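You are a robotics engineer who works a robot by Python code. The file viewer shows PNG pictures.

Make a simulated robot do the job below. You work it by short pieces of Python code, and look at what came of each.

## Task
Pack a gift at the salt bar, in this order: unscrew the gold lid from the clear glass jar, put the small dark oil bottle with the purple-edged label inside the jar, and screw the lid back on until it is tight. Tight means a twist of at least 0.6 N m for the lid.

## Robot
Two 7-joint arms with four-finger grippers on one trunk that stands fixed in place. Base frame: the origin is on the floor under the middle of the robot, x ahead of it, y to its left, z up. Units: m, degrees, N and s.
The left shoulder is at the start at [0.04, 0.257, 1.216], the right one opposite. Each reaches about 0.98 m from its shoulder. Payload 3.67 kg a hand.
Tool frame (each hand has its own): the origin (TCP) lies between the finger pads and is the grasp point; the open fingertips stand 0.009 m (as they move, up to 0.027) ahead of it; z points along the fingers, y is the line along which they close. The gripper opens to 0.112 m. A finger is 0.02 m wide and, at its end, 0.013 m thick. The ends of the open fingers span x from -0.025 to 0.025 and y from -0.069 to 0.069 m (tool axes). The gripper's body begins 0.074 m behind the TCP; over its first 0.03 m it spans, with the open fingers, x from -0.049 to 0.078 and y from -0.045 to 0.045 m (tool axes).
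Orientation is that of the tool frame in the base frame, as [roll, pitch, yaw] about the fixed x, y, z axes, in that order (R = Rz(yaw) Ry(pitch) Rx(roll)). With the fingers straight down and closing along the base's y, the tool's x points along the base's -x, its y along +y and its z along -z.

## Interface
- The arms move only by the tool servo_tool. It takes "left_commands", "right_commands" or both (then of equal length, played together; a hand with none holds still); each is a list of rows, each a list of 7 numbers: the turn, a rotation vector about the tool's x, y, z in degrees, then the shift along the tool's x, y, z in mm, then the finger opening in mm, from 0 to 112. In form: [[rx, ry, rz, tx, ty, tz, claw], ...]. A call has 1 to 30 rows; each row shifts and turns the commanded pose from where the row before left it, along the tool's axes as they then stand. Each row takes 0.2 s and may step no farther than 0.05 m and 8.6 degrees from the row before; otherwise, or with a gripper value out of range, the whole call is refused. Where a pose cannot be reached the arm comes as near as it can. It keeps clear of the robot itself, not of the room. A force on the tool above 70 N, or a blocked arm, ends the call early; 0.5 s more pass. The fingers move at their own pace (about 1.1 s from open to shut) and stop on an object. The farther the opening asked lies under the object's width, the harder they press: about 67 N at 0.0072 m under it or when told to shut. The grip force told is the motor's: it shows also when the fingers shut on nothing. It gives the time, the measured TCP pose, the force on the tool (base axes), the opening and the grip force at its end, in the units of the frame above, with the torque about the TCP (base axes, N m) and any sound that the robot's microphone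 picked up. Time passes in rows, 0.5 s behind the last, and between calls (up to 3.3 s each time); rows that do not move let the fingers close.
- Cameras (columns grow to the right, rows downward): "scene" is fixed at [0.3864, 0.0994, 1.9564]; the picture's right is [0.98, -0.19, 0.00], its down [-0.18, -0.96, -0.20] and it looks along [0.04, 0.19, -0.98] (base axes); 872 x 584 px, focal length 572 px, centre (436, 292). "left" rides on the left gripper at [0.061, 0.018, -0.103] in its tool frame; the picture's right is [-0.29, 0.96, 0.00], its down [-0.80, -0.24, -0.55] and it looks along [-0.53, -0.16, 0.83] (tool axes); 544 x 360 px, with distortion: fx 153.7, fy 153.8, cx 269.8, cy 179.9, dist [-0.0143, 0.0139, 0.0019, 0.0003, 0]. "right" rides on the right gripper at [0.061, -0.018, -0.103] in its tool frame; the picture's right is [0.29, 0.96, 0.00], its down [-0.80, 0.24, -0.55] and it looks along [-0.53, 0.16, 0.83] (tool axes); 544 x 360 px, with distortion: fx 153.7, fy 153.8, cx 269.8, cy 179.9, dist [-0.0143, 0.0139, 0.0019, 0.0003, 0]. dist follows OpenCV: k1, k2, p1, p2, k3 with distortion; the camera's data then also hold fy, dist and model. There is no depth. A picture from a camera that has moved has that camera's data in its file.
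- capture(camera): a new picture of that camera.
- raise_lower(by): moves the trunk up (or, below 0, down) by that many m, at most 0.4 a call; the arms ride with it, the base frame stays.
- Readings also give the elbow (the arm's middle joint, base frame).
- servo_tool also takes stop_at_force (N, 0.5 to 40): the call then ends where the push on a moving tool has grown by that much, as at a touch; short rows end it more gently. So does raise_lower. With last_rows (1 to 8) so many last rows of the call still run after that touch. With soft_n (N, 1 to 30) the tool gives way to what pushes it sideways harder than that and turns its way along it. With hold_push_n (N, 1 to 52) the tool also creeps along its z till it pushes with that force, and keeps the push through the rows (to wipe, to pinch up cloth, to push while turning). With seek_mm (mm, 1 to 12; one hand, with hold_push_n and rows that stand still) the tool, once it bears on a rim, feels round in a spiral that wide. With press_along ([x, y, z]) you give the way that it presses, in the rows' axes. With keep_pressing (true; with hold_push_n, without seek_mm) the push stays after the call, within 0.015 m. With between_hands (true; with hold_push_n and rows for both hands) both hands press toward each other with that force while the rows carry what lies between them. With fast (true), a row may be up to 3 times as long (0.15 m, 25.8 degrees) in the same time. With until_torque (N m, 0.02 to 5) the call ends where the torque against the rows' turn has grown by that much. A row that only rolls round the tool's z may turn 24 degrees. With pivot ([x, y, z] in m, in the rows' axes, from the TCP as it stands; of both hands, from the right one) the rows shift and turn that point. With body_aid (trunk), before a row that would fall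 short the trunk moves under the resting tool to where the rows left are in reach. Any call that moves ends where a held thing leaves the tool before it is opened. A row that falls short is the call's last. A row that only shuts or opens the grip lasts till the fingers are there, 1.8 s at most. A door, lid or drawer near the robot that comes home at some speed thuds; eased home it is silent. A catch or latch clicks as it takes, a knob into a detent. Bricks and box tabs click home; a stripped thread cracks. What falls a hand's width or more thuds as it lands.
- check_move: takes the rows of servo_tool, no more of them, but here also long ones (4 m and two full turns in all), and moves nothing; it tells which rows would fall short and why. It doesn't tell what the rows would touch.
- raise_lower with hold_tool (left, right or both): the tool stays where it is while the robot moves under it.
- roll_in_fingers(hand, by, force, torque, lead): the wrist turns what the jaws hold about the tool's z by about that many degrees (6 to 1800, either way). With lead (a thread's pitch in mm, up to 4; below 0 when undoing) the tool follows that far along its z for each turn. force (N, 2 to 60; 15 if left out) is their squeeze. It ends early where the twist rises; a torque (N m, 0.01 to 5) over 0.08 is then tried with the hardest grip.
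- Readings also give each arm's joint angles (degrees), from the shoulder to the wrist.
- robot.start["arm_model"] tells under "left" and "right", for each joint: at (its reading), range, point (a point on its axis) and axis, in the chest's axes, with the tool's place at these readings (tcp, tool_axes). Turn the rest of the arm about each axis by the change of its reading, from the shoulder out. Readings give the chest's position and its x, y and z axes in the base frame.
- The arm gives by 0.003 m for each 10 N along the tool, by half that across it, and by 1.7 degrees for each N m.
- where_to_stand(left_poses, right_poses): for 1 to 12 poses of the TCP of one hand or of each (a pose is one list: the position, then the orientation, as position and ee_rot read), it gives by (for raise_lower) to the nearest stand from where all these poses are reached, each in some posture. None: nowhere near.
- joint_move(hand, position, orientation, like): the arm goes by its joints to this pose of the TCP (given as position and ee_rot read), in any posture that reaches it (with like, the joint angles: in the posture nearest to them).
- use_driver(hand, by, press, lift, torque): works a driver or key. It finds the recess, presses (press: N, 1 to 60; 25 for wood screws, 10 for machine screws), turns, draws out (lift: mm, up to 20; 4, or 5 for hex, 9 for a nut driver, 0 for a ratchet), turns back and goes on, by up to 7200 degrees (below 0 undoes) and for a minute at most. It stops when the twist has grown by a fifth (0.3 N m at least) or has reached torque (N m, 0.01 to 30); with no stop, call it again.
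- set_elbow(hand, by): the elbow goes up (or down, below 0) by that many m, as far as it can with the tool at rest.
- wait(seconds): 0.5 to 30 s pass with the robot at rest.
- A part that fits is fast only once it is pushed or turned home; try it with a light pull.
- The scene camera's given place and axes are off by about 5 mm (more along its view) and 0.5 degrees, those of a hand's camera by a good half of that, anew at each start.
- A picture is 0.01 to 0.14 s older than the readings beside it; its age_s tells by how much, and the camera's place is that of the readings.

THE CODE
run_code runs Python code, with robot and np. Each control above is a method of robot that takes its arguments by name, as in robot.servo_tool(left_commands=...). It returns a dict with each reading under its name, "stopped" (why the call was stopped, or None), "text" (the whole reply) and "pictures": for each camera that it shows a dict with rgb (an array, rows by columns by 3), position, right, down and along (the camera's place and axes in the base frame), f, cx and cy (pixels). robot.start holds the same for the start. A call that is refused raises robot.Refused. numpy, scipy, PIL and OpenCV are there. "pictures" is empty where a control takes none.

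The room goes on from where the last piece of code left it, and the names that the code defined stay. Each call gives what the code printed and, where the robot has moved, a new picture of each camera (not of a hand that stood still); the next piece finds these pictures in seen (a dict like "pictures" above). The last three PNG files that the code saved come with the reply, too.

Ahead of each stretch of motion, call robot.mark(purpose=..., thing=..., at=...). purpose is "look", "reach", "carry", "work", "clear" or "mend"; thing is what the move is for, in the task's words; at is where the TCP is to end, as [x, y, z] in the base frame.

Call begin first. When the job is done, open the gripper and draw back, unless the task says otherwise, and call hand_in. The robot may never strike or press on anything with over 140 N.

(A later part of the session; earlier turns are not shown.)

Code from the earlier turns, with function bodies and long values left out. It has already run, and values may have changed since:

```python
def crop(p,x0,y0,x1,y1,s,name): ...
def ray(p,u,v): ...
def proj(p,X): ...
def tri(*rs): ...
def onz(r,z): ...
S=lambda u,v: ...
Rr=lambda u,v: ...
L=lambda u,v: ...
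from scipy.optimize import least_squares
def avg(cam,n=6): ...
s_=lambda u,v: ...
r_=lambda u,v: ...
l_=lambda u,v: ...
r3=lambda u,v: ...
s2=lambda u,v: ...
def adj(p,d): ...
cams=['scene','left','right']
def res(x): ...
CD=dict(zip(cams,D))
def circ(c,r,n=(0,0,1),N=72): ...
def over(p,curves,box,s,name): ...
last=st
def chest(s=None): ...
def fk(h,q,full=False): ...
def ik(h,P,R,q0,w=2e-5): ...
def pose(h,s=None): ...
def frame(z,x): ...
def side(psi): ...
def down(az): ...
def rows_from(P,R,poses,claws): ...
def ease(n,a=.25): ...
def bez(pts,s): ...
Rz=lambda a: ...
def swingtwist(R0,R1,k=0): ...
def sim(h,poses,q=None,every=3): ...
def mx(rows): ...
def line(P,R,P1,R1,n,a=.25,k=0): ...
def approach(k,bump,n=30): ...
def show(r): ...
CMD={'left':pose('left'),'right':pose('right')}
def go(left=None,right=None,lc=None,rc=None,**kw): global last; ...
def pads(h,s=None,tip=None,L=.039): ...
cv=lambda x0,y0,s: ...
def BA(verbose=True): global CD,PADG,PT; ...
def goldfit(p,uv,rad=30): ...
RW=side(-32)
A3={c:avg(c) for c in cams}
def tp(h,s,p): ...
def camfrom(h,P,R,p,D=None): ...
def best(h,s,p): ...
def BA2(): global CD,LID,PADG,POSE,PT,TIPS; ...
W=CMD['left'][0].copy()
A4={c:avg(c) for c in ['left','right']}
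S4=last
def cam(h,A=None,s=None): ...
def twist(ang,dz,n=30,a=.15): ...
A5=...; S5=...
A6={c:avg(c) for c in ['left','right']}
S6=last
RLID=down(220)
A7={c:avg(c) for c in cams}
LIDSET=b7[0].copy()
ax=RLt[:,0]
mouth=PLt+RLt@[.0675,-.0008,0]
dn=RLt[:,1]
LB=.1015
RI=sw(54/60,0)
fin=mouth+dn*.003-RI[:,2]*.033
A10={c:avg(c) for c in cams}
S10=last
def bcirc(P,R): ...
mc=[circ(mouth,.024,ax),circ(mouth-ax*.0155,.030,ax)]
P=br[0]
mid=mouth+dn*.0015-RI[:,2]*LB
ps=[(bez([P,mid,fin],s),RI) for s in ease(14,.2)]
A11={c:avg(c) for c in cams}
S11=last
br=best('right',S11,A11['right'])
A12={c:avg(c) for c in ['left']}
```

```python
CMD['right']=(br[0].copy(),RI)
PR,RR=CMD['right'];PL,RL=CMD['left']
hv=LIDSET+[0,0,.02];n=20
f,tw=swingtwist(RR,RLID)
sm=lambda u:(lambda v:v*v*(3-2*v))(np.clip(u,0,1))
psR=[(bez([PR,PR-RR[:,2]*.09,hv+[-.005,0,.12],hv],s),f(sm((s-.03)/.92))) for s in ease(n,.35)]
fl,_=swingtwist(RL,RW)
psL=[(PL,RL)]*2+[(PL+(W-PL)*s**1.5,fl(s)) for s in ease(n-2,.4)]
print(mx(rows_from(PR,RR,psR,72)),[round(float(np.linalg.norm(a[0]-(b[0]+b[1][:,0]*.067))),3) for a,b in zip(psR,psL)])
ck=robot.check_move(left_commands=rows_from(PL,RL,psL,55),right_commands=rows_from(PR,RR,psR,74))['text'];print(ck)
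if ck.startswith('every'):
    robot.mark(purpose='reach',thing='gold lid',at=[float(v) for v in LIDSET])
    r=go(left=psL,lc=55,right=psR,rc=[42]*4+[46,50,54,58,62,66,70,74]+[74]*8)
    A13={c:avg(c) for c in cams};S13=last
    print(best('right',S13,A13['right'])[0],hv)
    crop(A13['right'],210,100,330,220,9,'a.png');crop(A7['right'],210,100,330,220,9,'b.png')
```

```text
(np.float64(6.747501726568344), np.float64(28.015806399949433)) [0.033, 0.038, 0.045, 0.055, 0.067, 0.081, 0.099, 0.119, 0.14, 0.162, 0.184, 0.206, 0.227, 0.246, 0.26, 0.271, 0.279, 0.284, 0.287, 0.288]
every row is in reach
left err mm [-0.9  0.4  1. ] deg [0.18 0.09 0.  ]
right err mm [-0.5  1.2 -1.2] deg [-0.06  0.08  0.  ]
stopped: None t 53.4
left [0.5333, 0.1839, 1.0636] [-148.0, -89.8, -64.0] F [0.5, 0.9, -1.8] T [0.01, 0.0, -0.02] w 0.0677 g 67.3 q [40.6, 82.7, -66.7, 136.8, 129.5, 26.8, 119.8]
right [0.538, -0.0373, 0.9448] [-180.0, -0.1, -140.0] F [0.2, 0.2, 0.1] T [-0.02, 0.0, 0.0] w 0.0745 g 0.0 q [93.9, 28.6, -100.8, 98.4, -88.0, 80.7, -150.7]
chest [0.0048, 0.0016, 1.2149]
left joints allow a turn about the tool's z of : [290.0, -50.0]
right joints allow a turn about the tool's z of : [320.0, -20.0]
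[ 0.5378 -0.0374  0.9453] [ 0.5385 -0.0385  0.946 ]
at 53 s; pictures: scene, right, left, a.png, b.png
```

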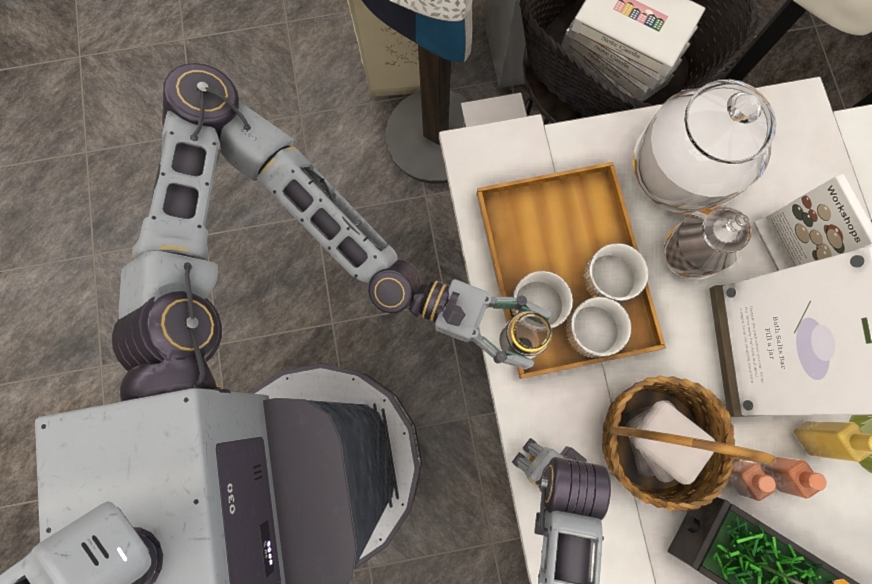

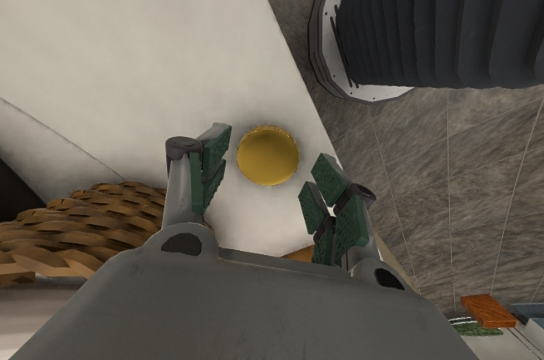

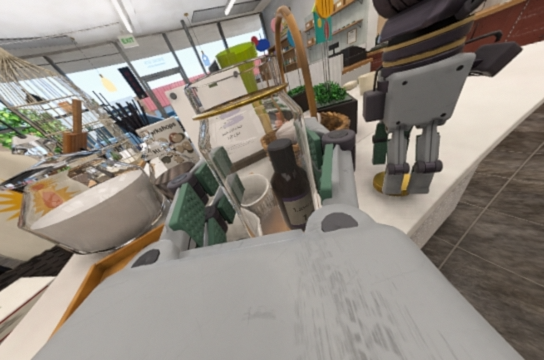

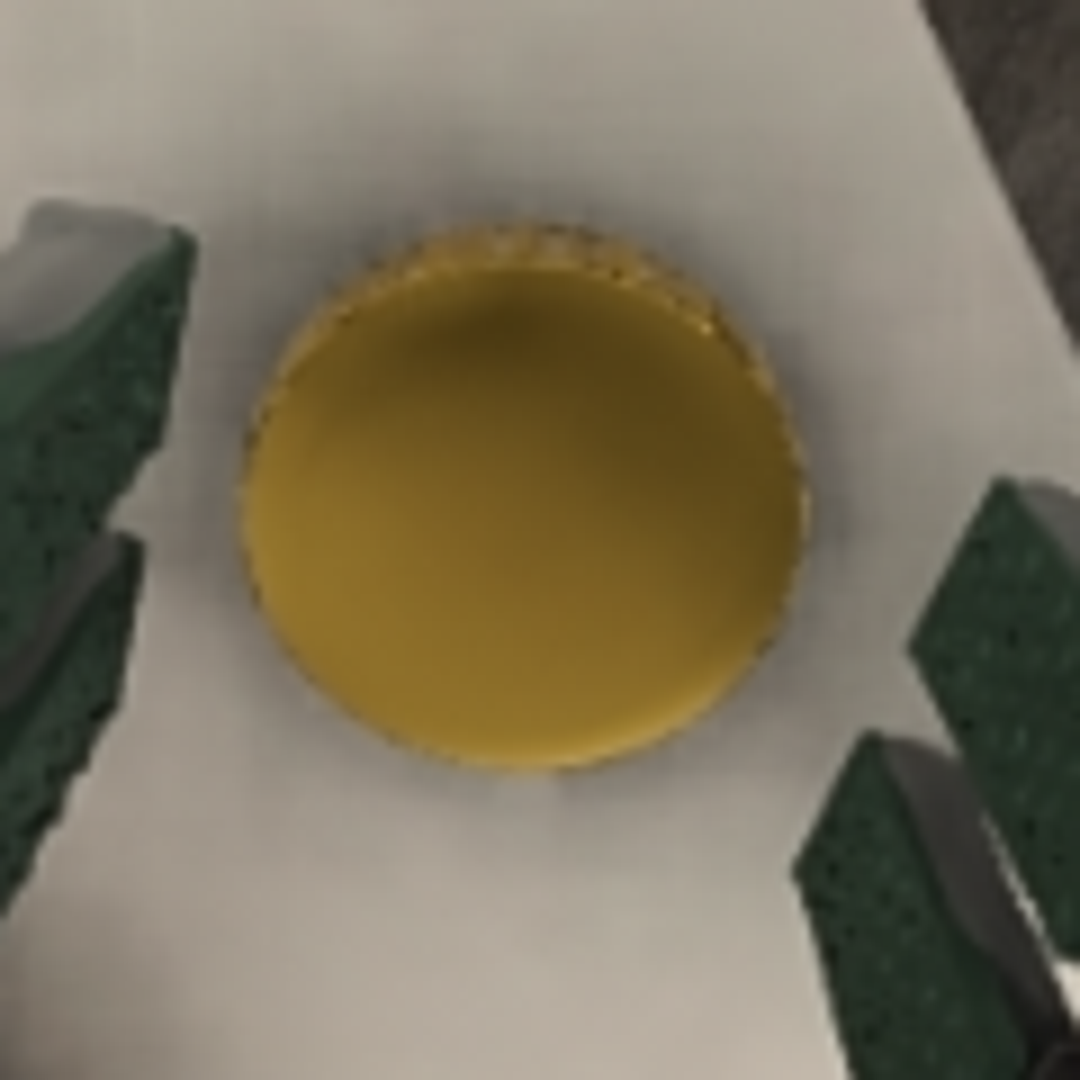

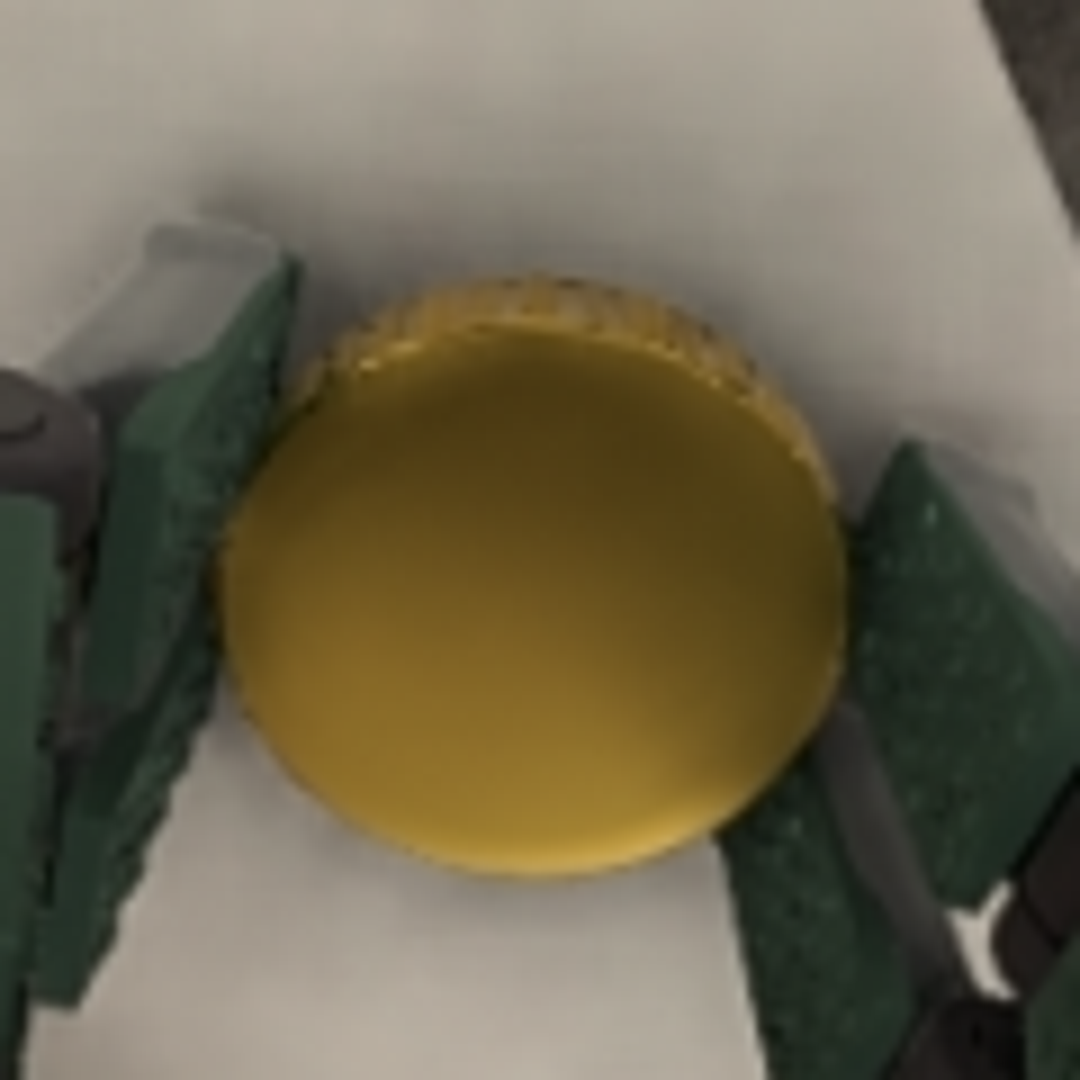

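```python
c=cv(210,100,9)
Ct=camfrom('right',np.zeros(3),np.eye(3),A7['right'])
def lidtool(pts,z):
    Q=np.array([onz(ray(Ct,*c(*p)),z)[:2] for p in pts])
    s=least_squares(lambda x:np.linalg.norm(Q-x[:2],axis=1)-x[2],[0,0,.03]);return s.x
a7=lidtool([(217,597),(535,318),(849,597),(535,880)],.0135)
b13=best('right',S13,A13['right'])[0]
a13=lidtool([(241,515),(525,260),(809,515),(525,772)],.0135+b13[2]-LIDSET[2]);print(a7,a13)
dv=RLID@np.r_[(a13-a7)[:2],0];print('by picture',dv,'by pose',LIDSET-b13)
CMD['right']=(b13.copy(),RLID)
tg=np.r_[(b13+(dv+(LIDSET-b13))/2)[:2],LIDSET[2]+.0008]
ps=line(b13,RLID,tg,RLID,5)+[(tg,RLID)]*3
r=go(right=ps,rc=[74,74,74,74,70,66,62,48])
A14={c_:avg(c_) for c_ in ['right','left']};S14=last
crop(A14['right'],210,100,330,220,9,'a.png');print(best('right',S14,A14['right'])[0])
```

```text
[-0.0012 -0.0009  0.0299] [-0.0014 -0.0018  0.0299]
by picture [ 0.0008 -0.0006  0.    ] by pose [ 0.0007 -0.001  -0.0193]
right err mm [-0.   1.3  1.8] deg [ 0.13 -0.15  0.1 ]
stopped: None t 56.0
left [0.5334, 0.1841, 1.0636] [-142.6, -89.8, -69.5] F [1.3, -1.1, -1.2] T [0.03, 0.0, 0.02] w 0.0677 g 66.9 q [40.6, 82.7, -66.7, 136.8, 129.5, 26.8, 119.8]
right [0.5385, -0.0369, 0.9286] [-180.0, 0.2, -139.9] F [-0.1, 0.0, 0.1] T [-0.01, 0.0, -0.01] w 0.0579 g 56.6 q [92.6, 28.4, -101.5, 98.1, -89.4, 79.2, -150.6]
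chest [0.0048, 0.0016, 1.2149]
left_mean force : [0.1, 0.0, -2.25]
right_mean force : [-0.01, 0.07, -0.16]
right joints allow a turn about the tool's z of : [320.0, -20.0]
[ 0.5383 -0.0371  0.928 ]
at 56 s; pictures: scene, right, left, a.png
```

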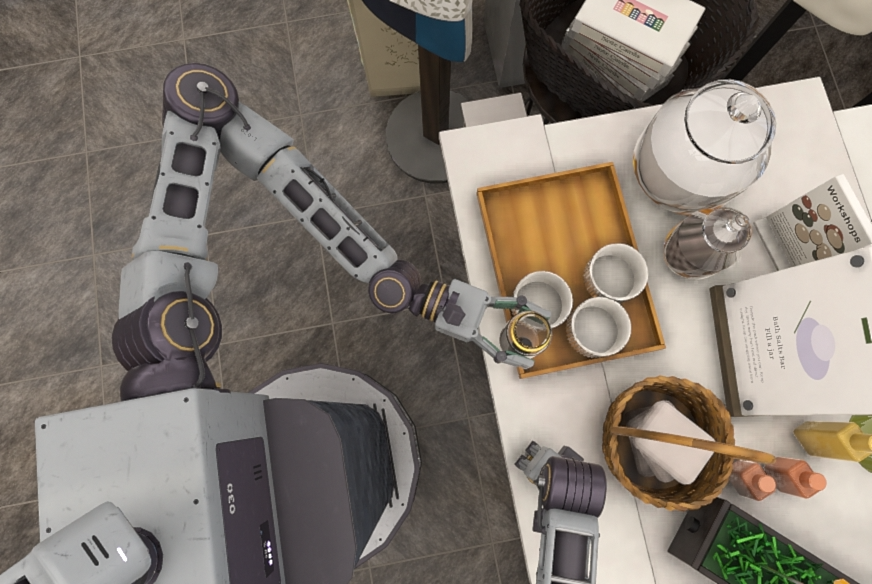

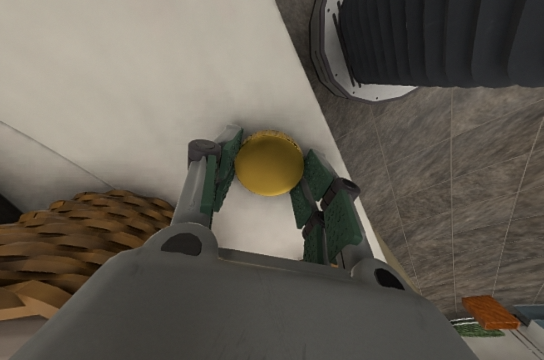

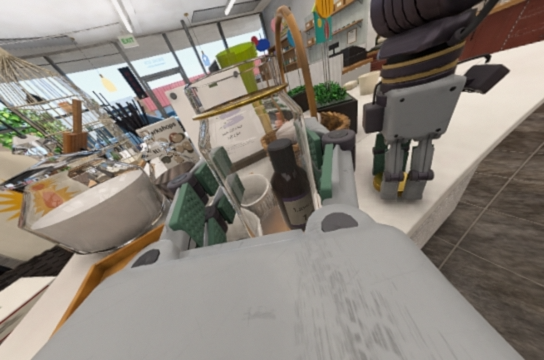

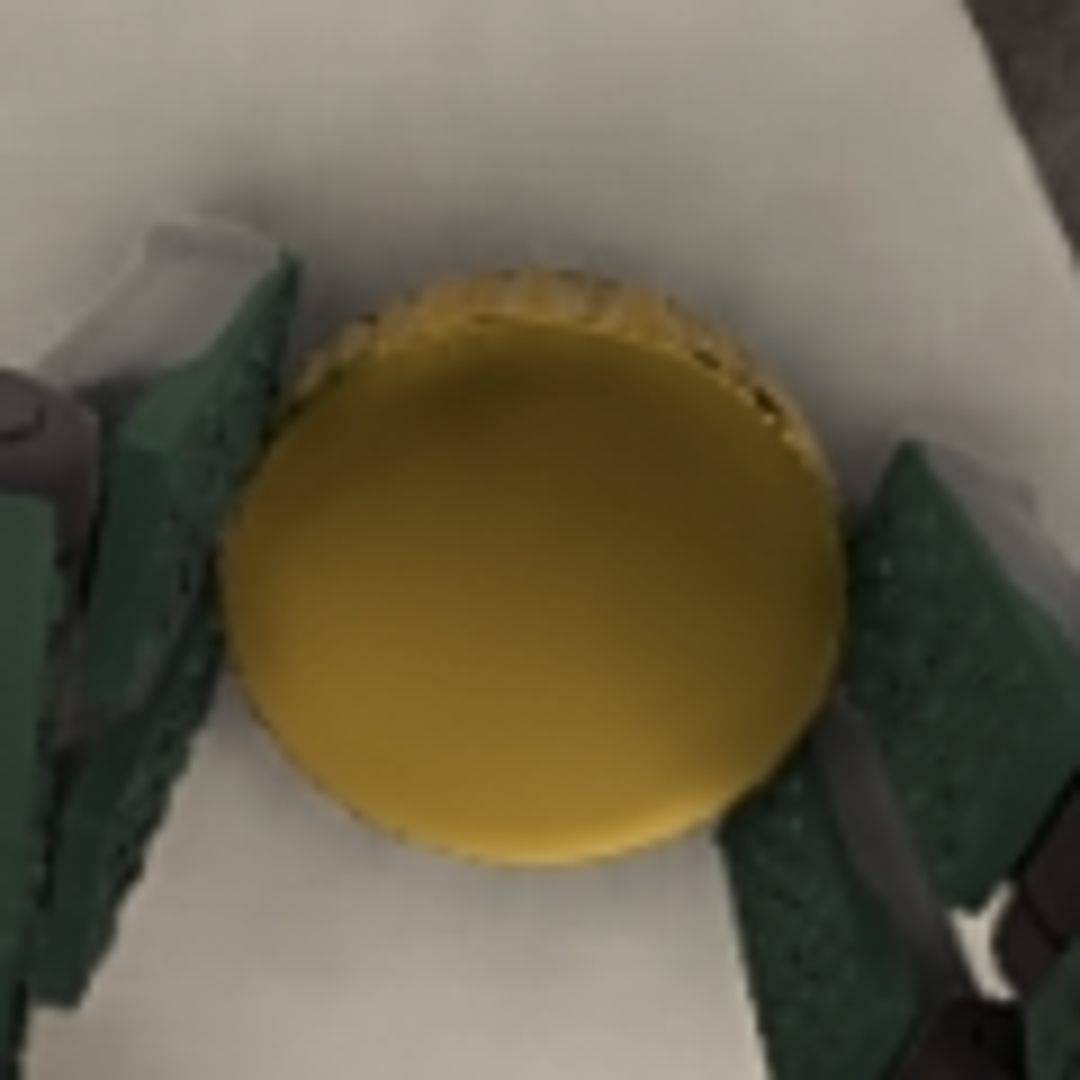

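```python
rels=[best('right',s,A['right'])[0]-best('left',s,A['left'])[0] for s,A in ((S4,A4),(S5,A5),(S6,A6))];print(rels)
bl=(best('left',S14,A14['left'])[0]+best('left',S13,A13['left'])[0])/2;print(bl)
rel=(rels[1]+rels[2])/2
hv=bl+[rel[0],rel[1],.102]
CMD['right']=((best('right',S14,A14['right'])[0]+CMD['right'][0])/2,RLID)
PR,RR=CMD['right'];RS=down(232);f,_=swingtwist(RR,RS)
ps=[(bez([PR,PR+[0,0,.17],[.536,.02,1.215],hv+[0,-.03,.04],hv],s),f(s)) for s in ease(22,.35)]
print(np.array([p for p,_ in ps]).round(3)[8:]);print(mx(rows_from(PR,RR,ps,48)))
ck=robot.check_move(right_commands=rows_from(PR,RR,ps,48))['text'];print(ck)
if ck.startswith('every') and all(p[2]>1.162 for p,_ in ps if p[1]>.06):
    robot.mark(purpose='carry',thing='gold lid',at=[float(v) for v in hv-[0,0,.013]])
    r=go(right=ps,rc=48)
    A15={c_:avg(c_) for c_ in ['right','left']};S15=last
    br=best('right',S15,A15['right']);print(br[0]-best('left',S15,A15['left'])[0])
    crop(A15['left'],120,0,370,200,6,'b.png')
```

```text
[array([0.0006, 0.0016, 0.0828]), array([0.0003, 0.0009, 0.0877]), array([0.0003, 0.0021, 0.1129])]
[0.533  0.1839 1.063 ]
[[0.537 0.008 1.12 ]
 [0.536 0.026 1.144]
 [0.536 0.046 1.162]
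 [0.535 0.068 1.175]
 [0.535 0.091 1.184]
 [0.534 0.114 1.188]
 [0.534 0.135 1.188]
 [0.534 0.152 1.185]
 [0.534 0.165 1.18 ]
 [0.533 0.174 1.175]
 [0.533 0.179 1.171]
 [0.533 0.183 1.168]
 [0.533 0.185 1.166]
 [0.533 0.185 1.165]]
(np.float64(0.8391608391608465), np.float64(34.12595714381238))
every row is in reach
right err mm [ 1.3 -0.1  0.4] deg [-0.24  0.19 -0.2 ]
stopped: None t 61.3
left [0.5334, 0.1843, 1.0634] [-144.0, -89.8, -68.1] F [0.3, -0.9, -3.5] T [0.03, 0.03, -0.04] w 0.0677 g 66.8 q [40.7, 82.5, -66.7, 136.9, 129.9, 26.8, 119.3]
right [0.5346, 0.1853, 1.1654] [-180.0, -0.3, -128.2] F [0.7, 1.0, -0.2] T [-0.03, -0.02, -0.02] w 0.0579 g 55.9 q [108.4, -7.3, -88.3, 61.4, -73.6, 98.0, -161.6]
chest [0.0042, 0.0032, 1.2154]
right joints allow a turn about the tool's z of : [350.0, -10.0]
[0.0014 0.0003 0.1028]
at 61 s; pictures: scene, right, b.png
```

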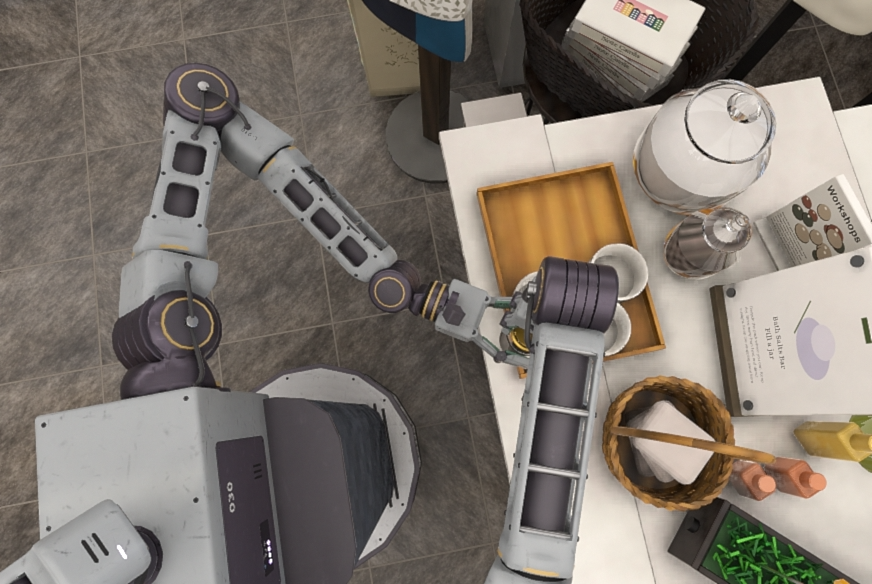

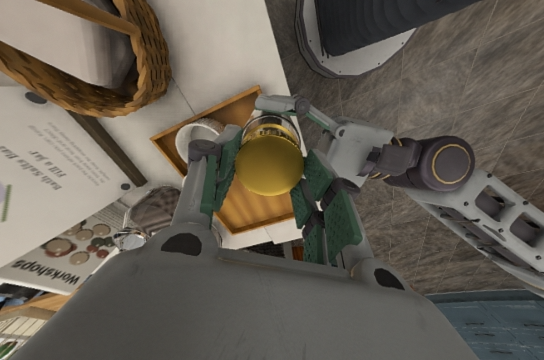

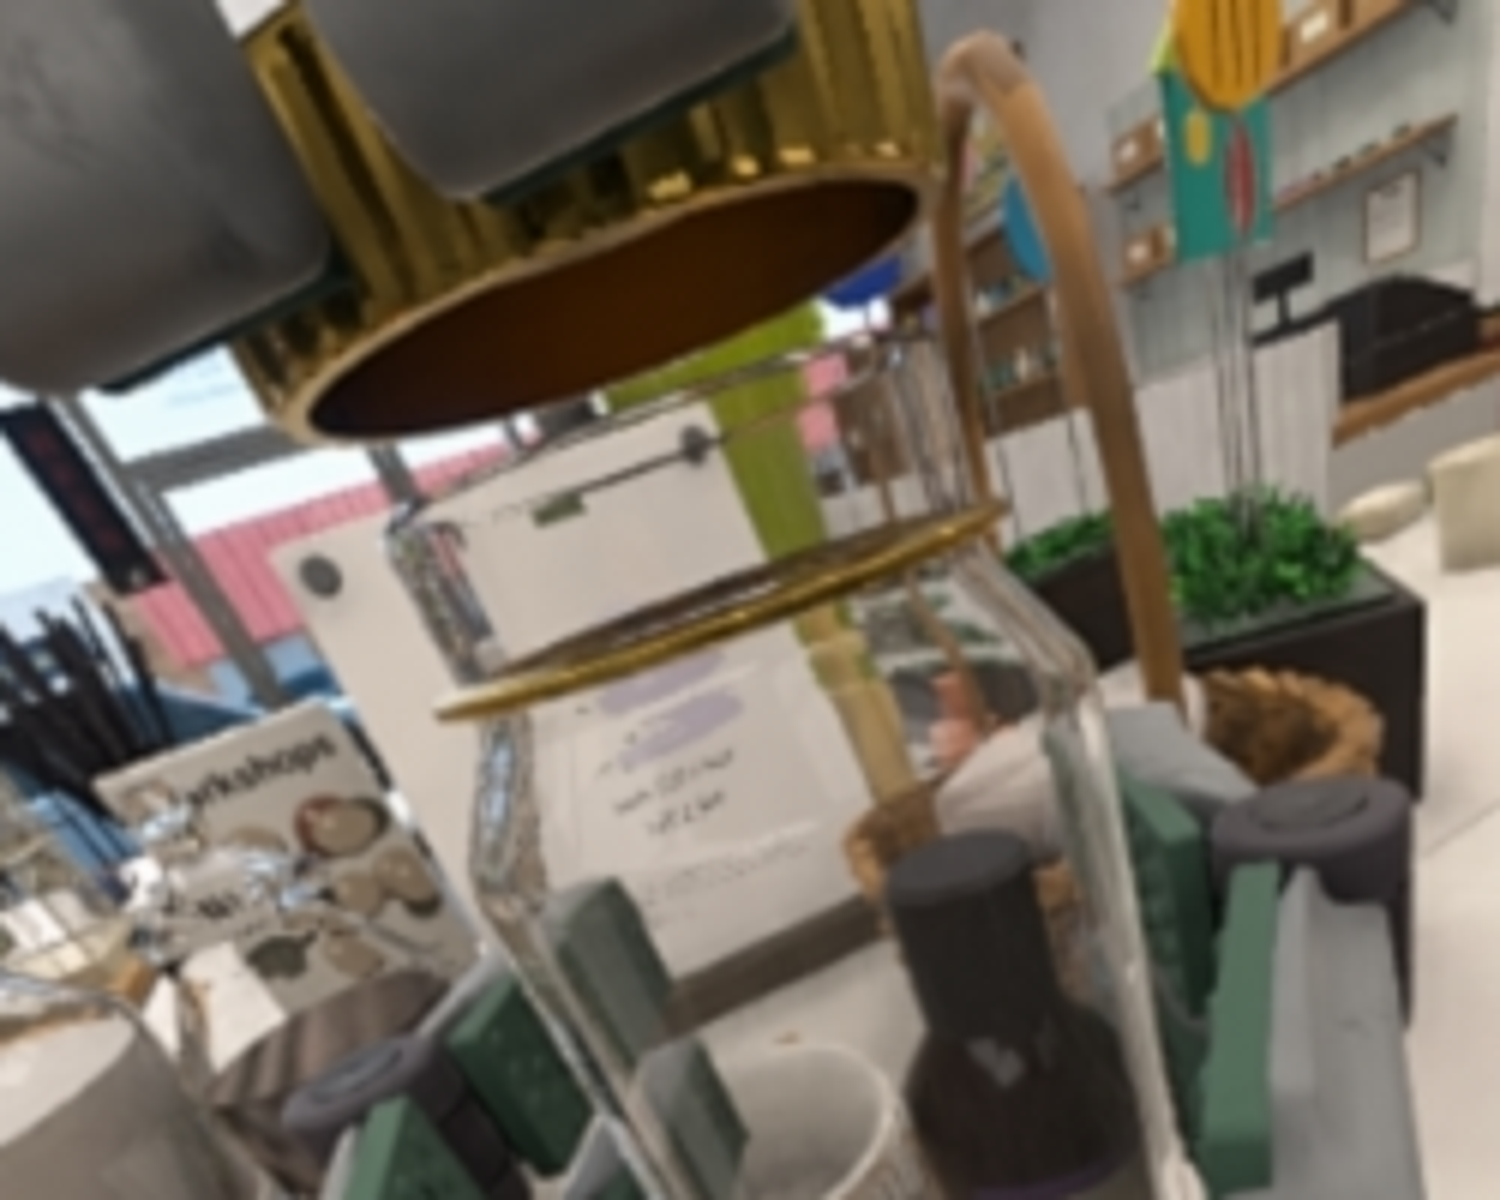

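```python
def ctool(A): return camfrom('left',np.zeros(3),np.eye(3),A['left'])
c=cv(120,0,6)
def center_from_tangents(A,pl,pr,r):
    C=ctool(A);(o,d1),(_,d2)=ray(C,*c(*pl)),ray(C,*c(*pr))
    a1,a2=np.arctan2(d1[1],d1[2]),np.arctan2(d2[1],d2[2]);h=(a2-a1)/2;D=r/np.sin(h);m=(a1+a2)/2;T=D*np.cos(h)
    return np.array([o[0]+T*d1[0]/np.hypot(*d1[1:]),o[0]+T*d2[0]/np.hypot(*d2[1:]),o[1]+D*np.sin(m),o[2]+D*np.cos(m)])
print('now  ',center_from_tangents(A15,(281,428),(940,180),.0299))
print('tight',center_from_tangents(A3,(396,650),(997,450),.0299))
print('loose',center_from_tangents(A5,(364,598),(980,382),.0299))
print('collar',center_from_tangents(A15,(434,714),(1006,508),.0299))
print('neck',center_from_tangents(A15,(385,535),(936,335),.0265))
k=center_from_tangents(A3,(396,650),(997,450),.0299);h=center_from_tangents(A15,(281,428),(940,180),.0299)[:2].mean()
over(ctool(A15),[circ([h,k[2],k[3]],.0299,[1,0,0])],(140,10,310,140),8,'a.png')
over(ctool(A3),[circ([k[:2].mean(),k[2],k[3]],.0299,[1,0,0])],(140,10,310,140),8,'b.png')
print('by pose',RW.T@(np.array([.0014,.0003,0])-[rel[0],rel[1],0]))
```

```text
now   [ 0.0752  0.0759 -0.0008  0.0012]
tight [ 0.0581  0.057  -0.0006 -0.0005]
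loose [ 0.0625  0.0622 -0.0009 -0.0004]
collar [ 0.0523  0.0523 -0.0008  0.0003]
neck [ 0.0664  0.0666 -0.0003  0.0001]
by pose [0.     0.0005 0.0016]
at 61 s; pictures: a.png, b.png
```

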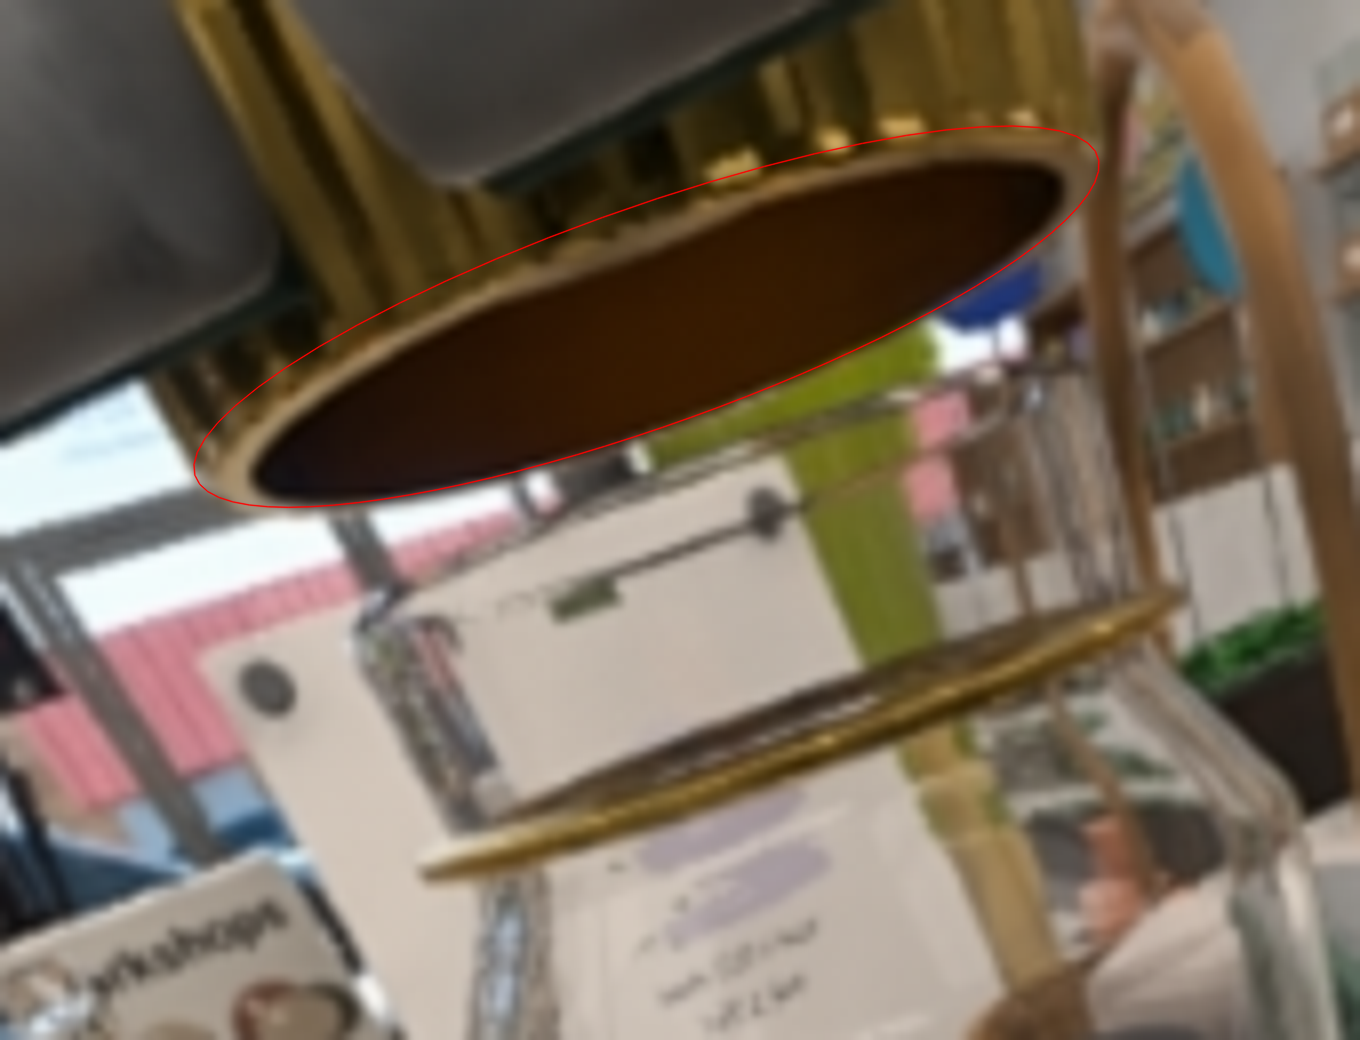

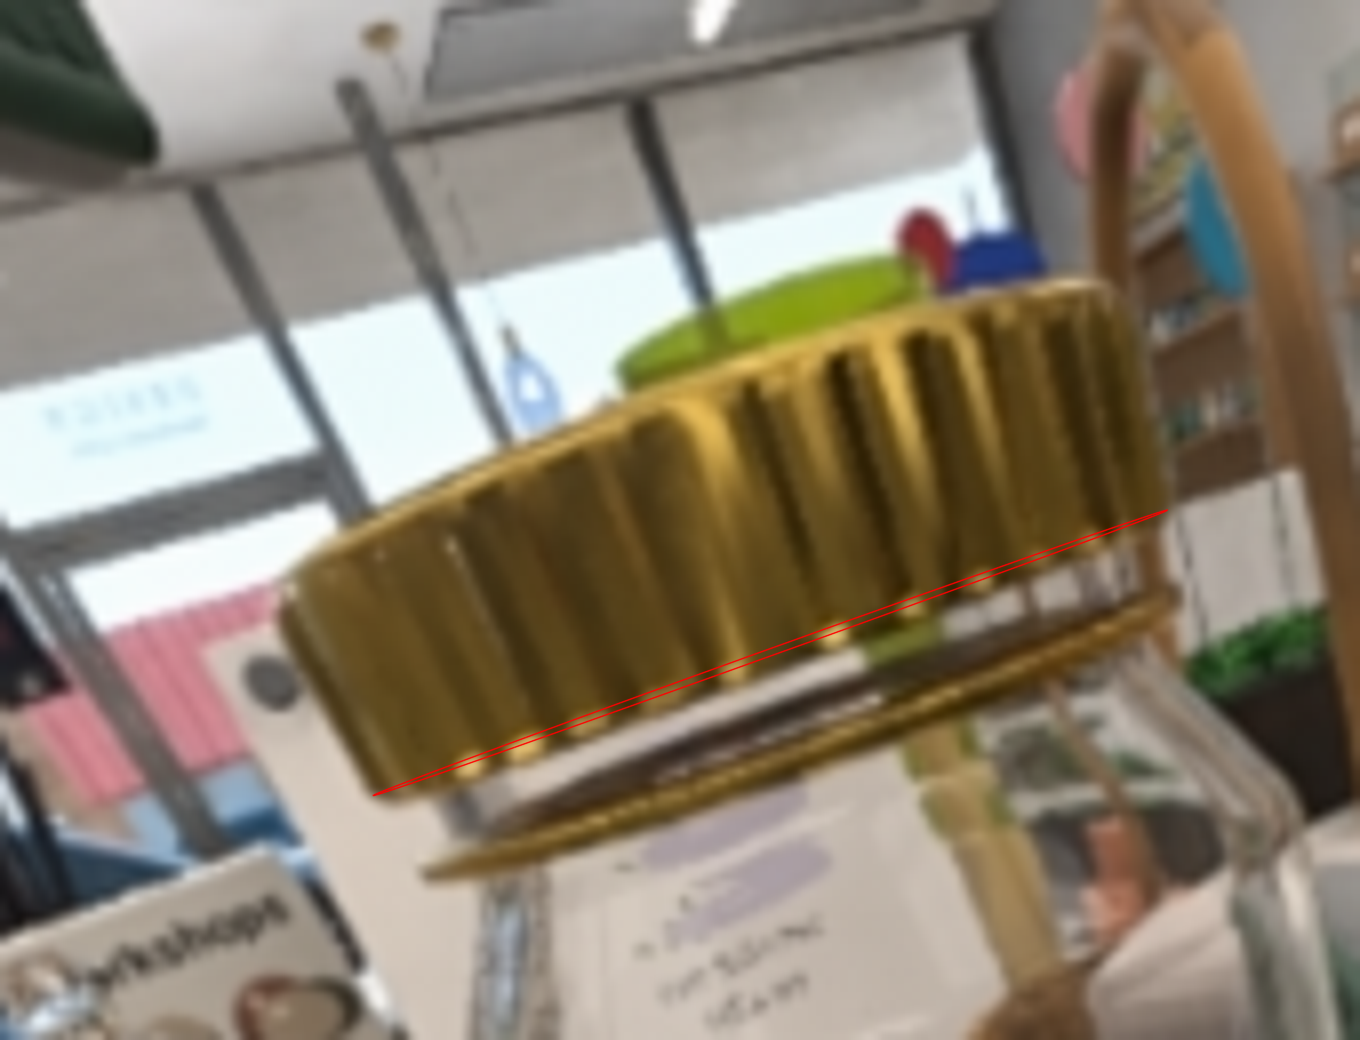

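```python
P,R=CMD['right'];dl=-RW[:,2]*.0015
ps=[(P+dl*min(1,i/2)-[0,0,.002*i],R) for i in range(1,11)]
r=go(right=ps,rc=48,stop_at_force=4)
A16={c_:avg(c_) for c_ in ['right','left']};S16=last
br=best('right',S16,A16['right']);print(br[0]-best('left',S16,A16['left'])[0])
over(ctool(A16),[circ([x,k[2],k[3]],.0299,[1,0,0]) for x in (.0572,.062)],(140,10,310,140),8,'a.png')
```

```text
right err mm [ 1.  -2.4 11. ] deg [ 0.02 -0.14  0.2 ]
stopped: stopped in row 7 (right hand): the force on the tool changed by as much as was asked; the commanded pose now lies on the row's line, as far along as the tool got t 63.3
left [0.5331, 0.1843, 1.0617] [-142.7, -89.7, -69.3] F [0.2, -0.5, -3.4] T [0.05, 0.02, -0.02] w 0.0677 g 66.8 q [40.5, 82.6, -66.7, 136.9, 129.6, 26.8, 119.6]
right [0.5331, 0.1838, 1.156] [-179.9, 0.1, -127.8] F [1.4, 1.0, 1.5] T [0.07, -0.09, 0.01] w 0.0579 g 56.5 q [107.7, -6.7, -88.6, 63.3, -74.2, 96.9, -161.0]
chest [0.0042, 0.0032, 1.2154]
right joints allow a turn about the tool's z of : [350.0, -10.0]
stopped in row 7 (right hand) : the force on the tool changed by as much as was asked; the commanded pose now lies on the row's line, as far along as the tool got
[-0.0008 -0.0002  0.0938]
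at 63 s; pictures: scene, right, a.png
```

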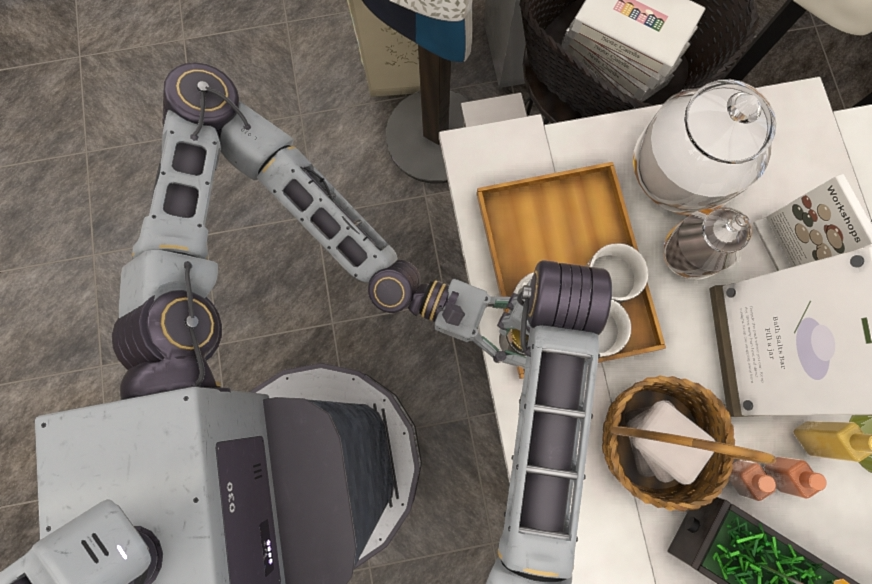

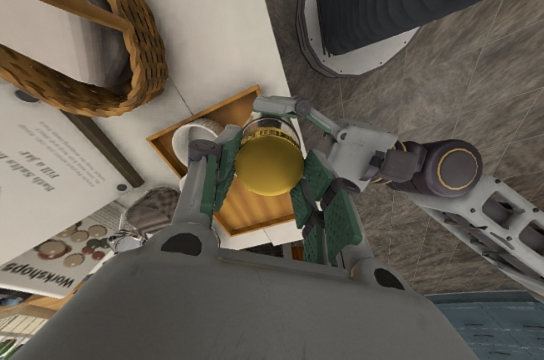

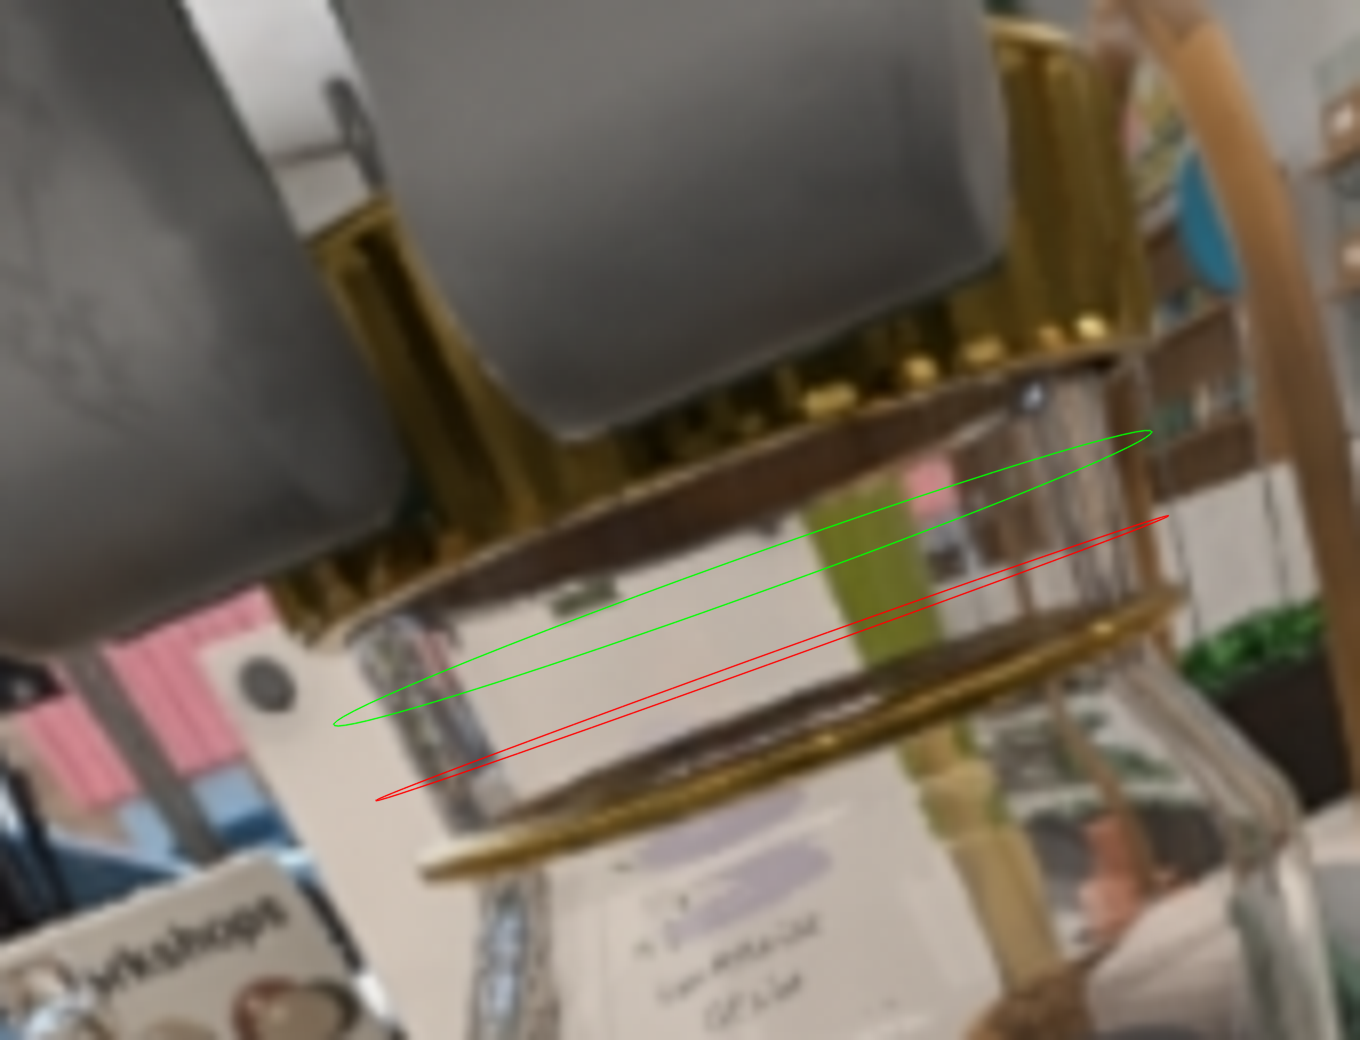

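```python
c=cv(140,10,8)
m=center_from_tangents(A16,(303,640),(1148,340),.0299);k2=center_from_tangents(A3,(373,792),(1168,510),.0299)
print(m,k2,'need',RW@np.r_[0,(k2-m)[2:]])
over(ctool(A16),[circ([m[:2].mean(),k2[2],k2[3]],r_,[1,0,0]) for r_ in (.0299,.0265)],(160,35,300,110),11,'a.png')
print(last['text'][:600])
```

```text
[ 0.0668  0.0666  0.0003 -0.0003] [ 0.0577  0.0575 -0.0005 -0.0003] need [0.0004 0.0007 0.    ]
time_s: 63.3
left_position: [0.5331, 0.1843, 1.0617]
left_ee_rot: [-142.7, -89.7, -69.3]
left_contact_force: [0.2, -0.5, -3.4]
left_torque: [0.05, 0.02, -0.02]
left_width: 0.0677
left_grasp_force: 66.8
left_joint angles: [40.5, 82.6, -66.7, 136.9, 129.6, 26.8, 119.6]
left_elbow: [0.0983, 0.5988, 1.1682]
right_position: [0.5331, 0.1838, 1.156]
right_ee_rot: [-179.9, 0.1, -127.8]
right_contact_force: [1.4, 1.0, 1.5]
right_torque: [0.07, -0.09, 0.01]
right_width: 0.0579
right_grasp_force: 56.5
right_joint angles: [107.7, -6.7, -88.6, 63.3, -74.2, 96.9, -161.0]
right_elbow: [0.368, -0.18, 1.3226]
at 63 s; pictures: a.png
```

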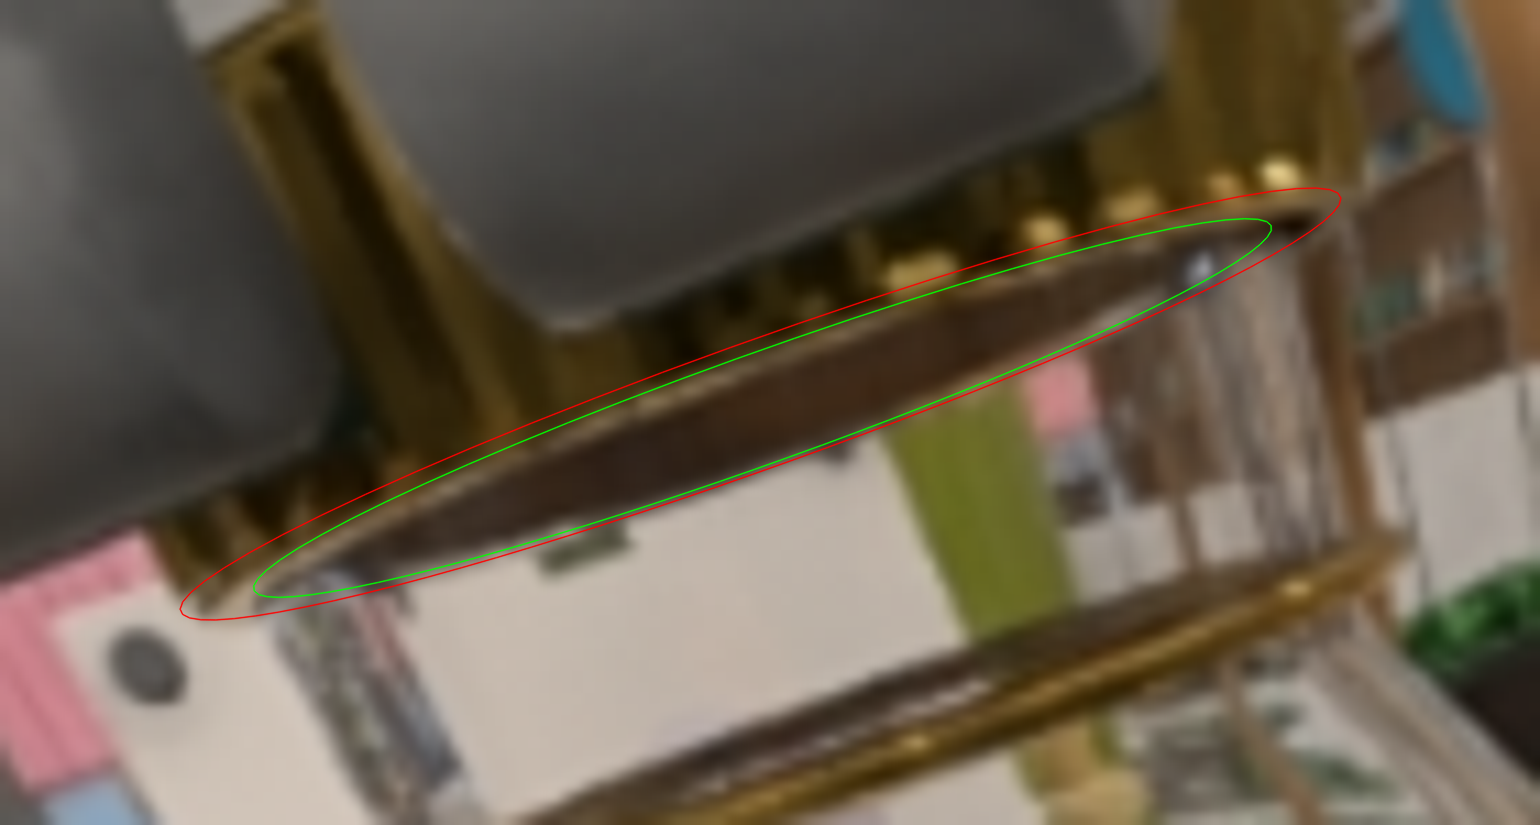

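```python
CMD['right']=(br[0].copy(),RS);P,R=CMD['right'];dl=np.array([.0008,.0010,0])
ps=[(P+dl,R)]+[(P+dl-[0,0,.0015*i],R) for i in range(1,8)]
r=go(right=ps,rc=48,stop_at_force=5)
A17={c_:avg(c_) for c_ in ['right','left']};S17=last
br=best('right',S17,A17['right']);print(br[0]-best('left',S17,A17['left'])[0])
over(ctool(A17),[circ([x,k[2],k[3]],.0299,[1,0,0]) for x in (.0572,.062)],(140,10,310,140),8,'a.png')
```

```text
right err mm [ 0.2 -1.5  8.3] deg [-0.06 -0.08  0.2 ]
stopped: stopped in row 5 (right hand): the force on the tool changed by as much as was asked; the commanded pose now lies on the row's line, as far along as the tool got t 64.9
left [0.5321, 0.1848, 1.06] [155.5, -89.5, -7.4] F [-0.3, 0.3, -1.9] T [0.01, 0.01, 0.0] w 0.0677 g 67.1 q [40.5, 82.6, -66.7, 136.9, 129.9, 26.8, 119.6]
right [0.5338, 0.1836, 1.1535] [-179.9, 0.0, -127.8] F [-0.9, 1.6, 0.6] T [0.01, -0.01, 0.0] w 0.0579 g 55.5 q [107.5, -6.9, -88.7, 62.9, -74.3, 96.9, -161.1]
chest [0.0041, 0.0032, 1.2154]
right joints allow a turn about the tool's z of : [340.0, -10.0]
stopped in row 5 (right hand) : the force on the tool changed by as much as was asked; the commanded pose now lies on the row's line, as far along as the tool got
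[ 0.001  -0.0007  0.0941]
at 65 s; pictures: scene, left, a.png
```

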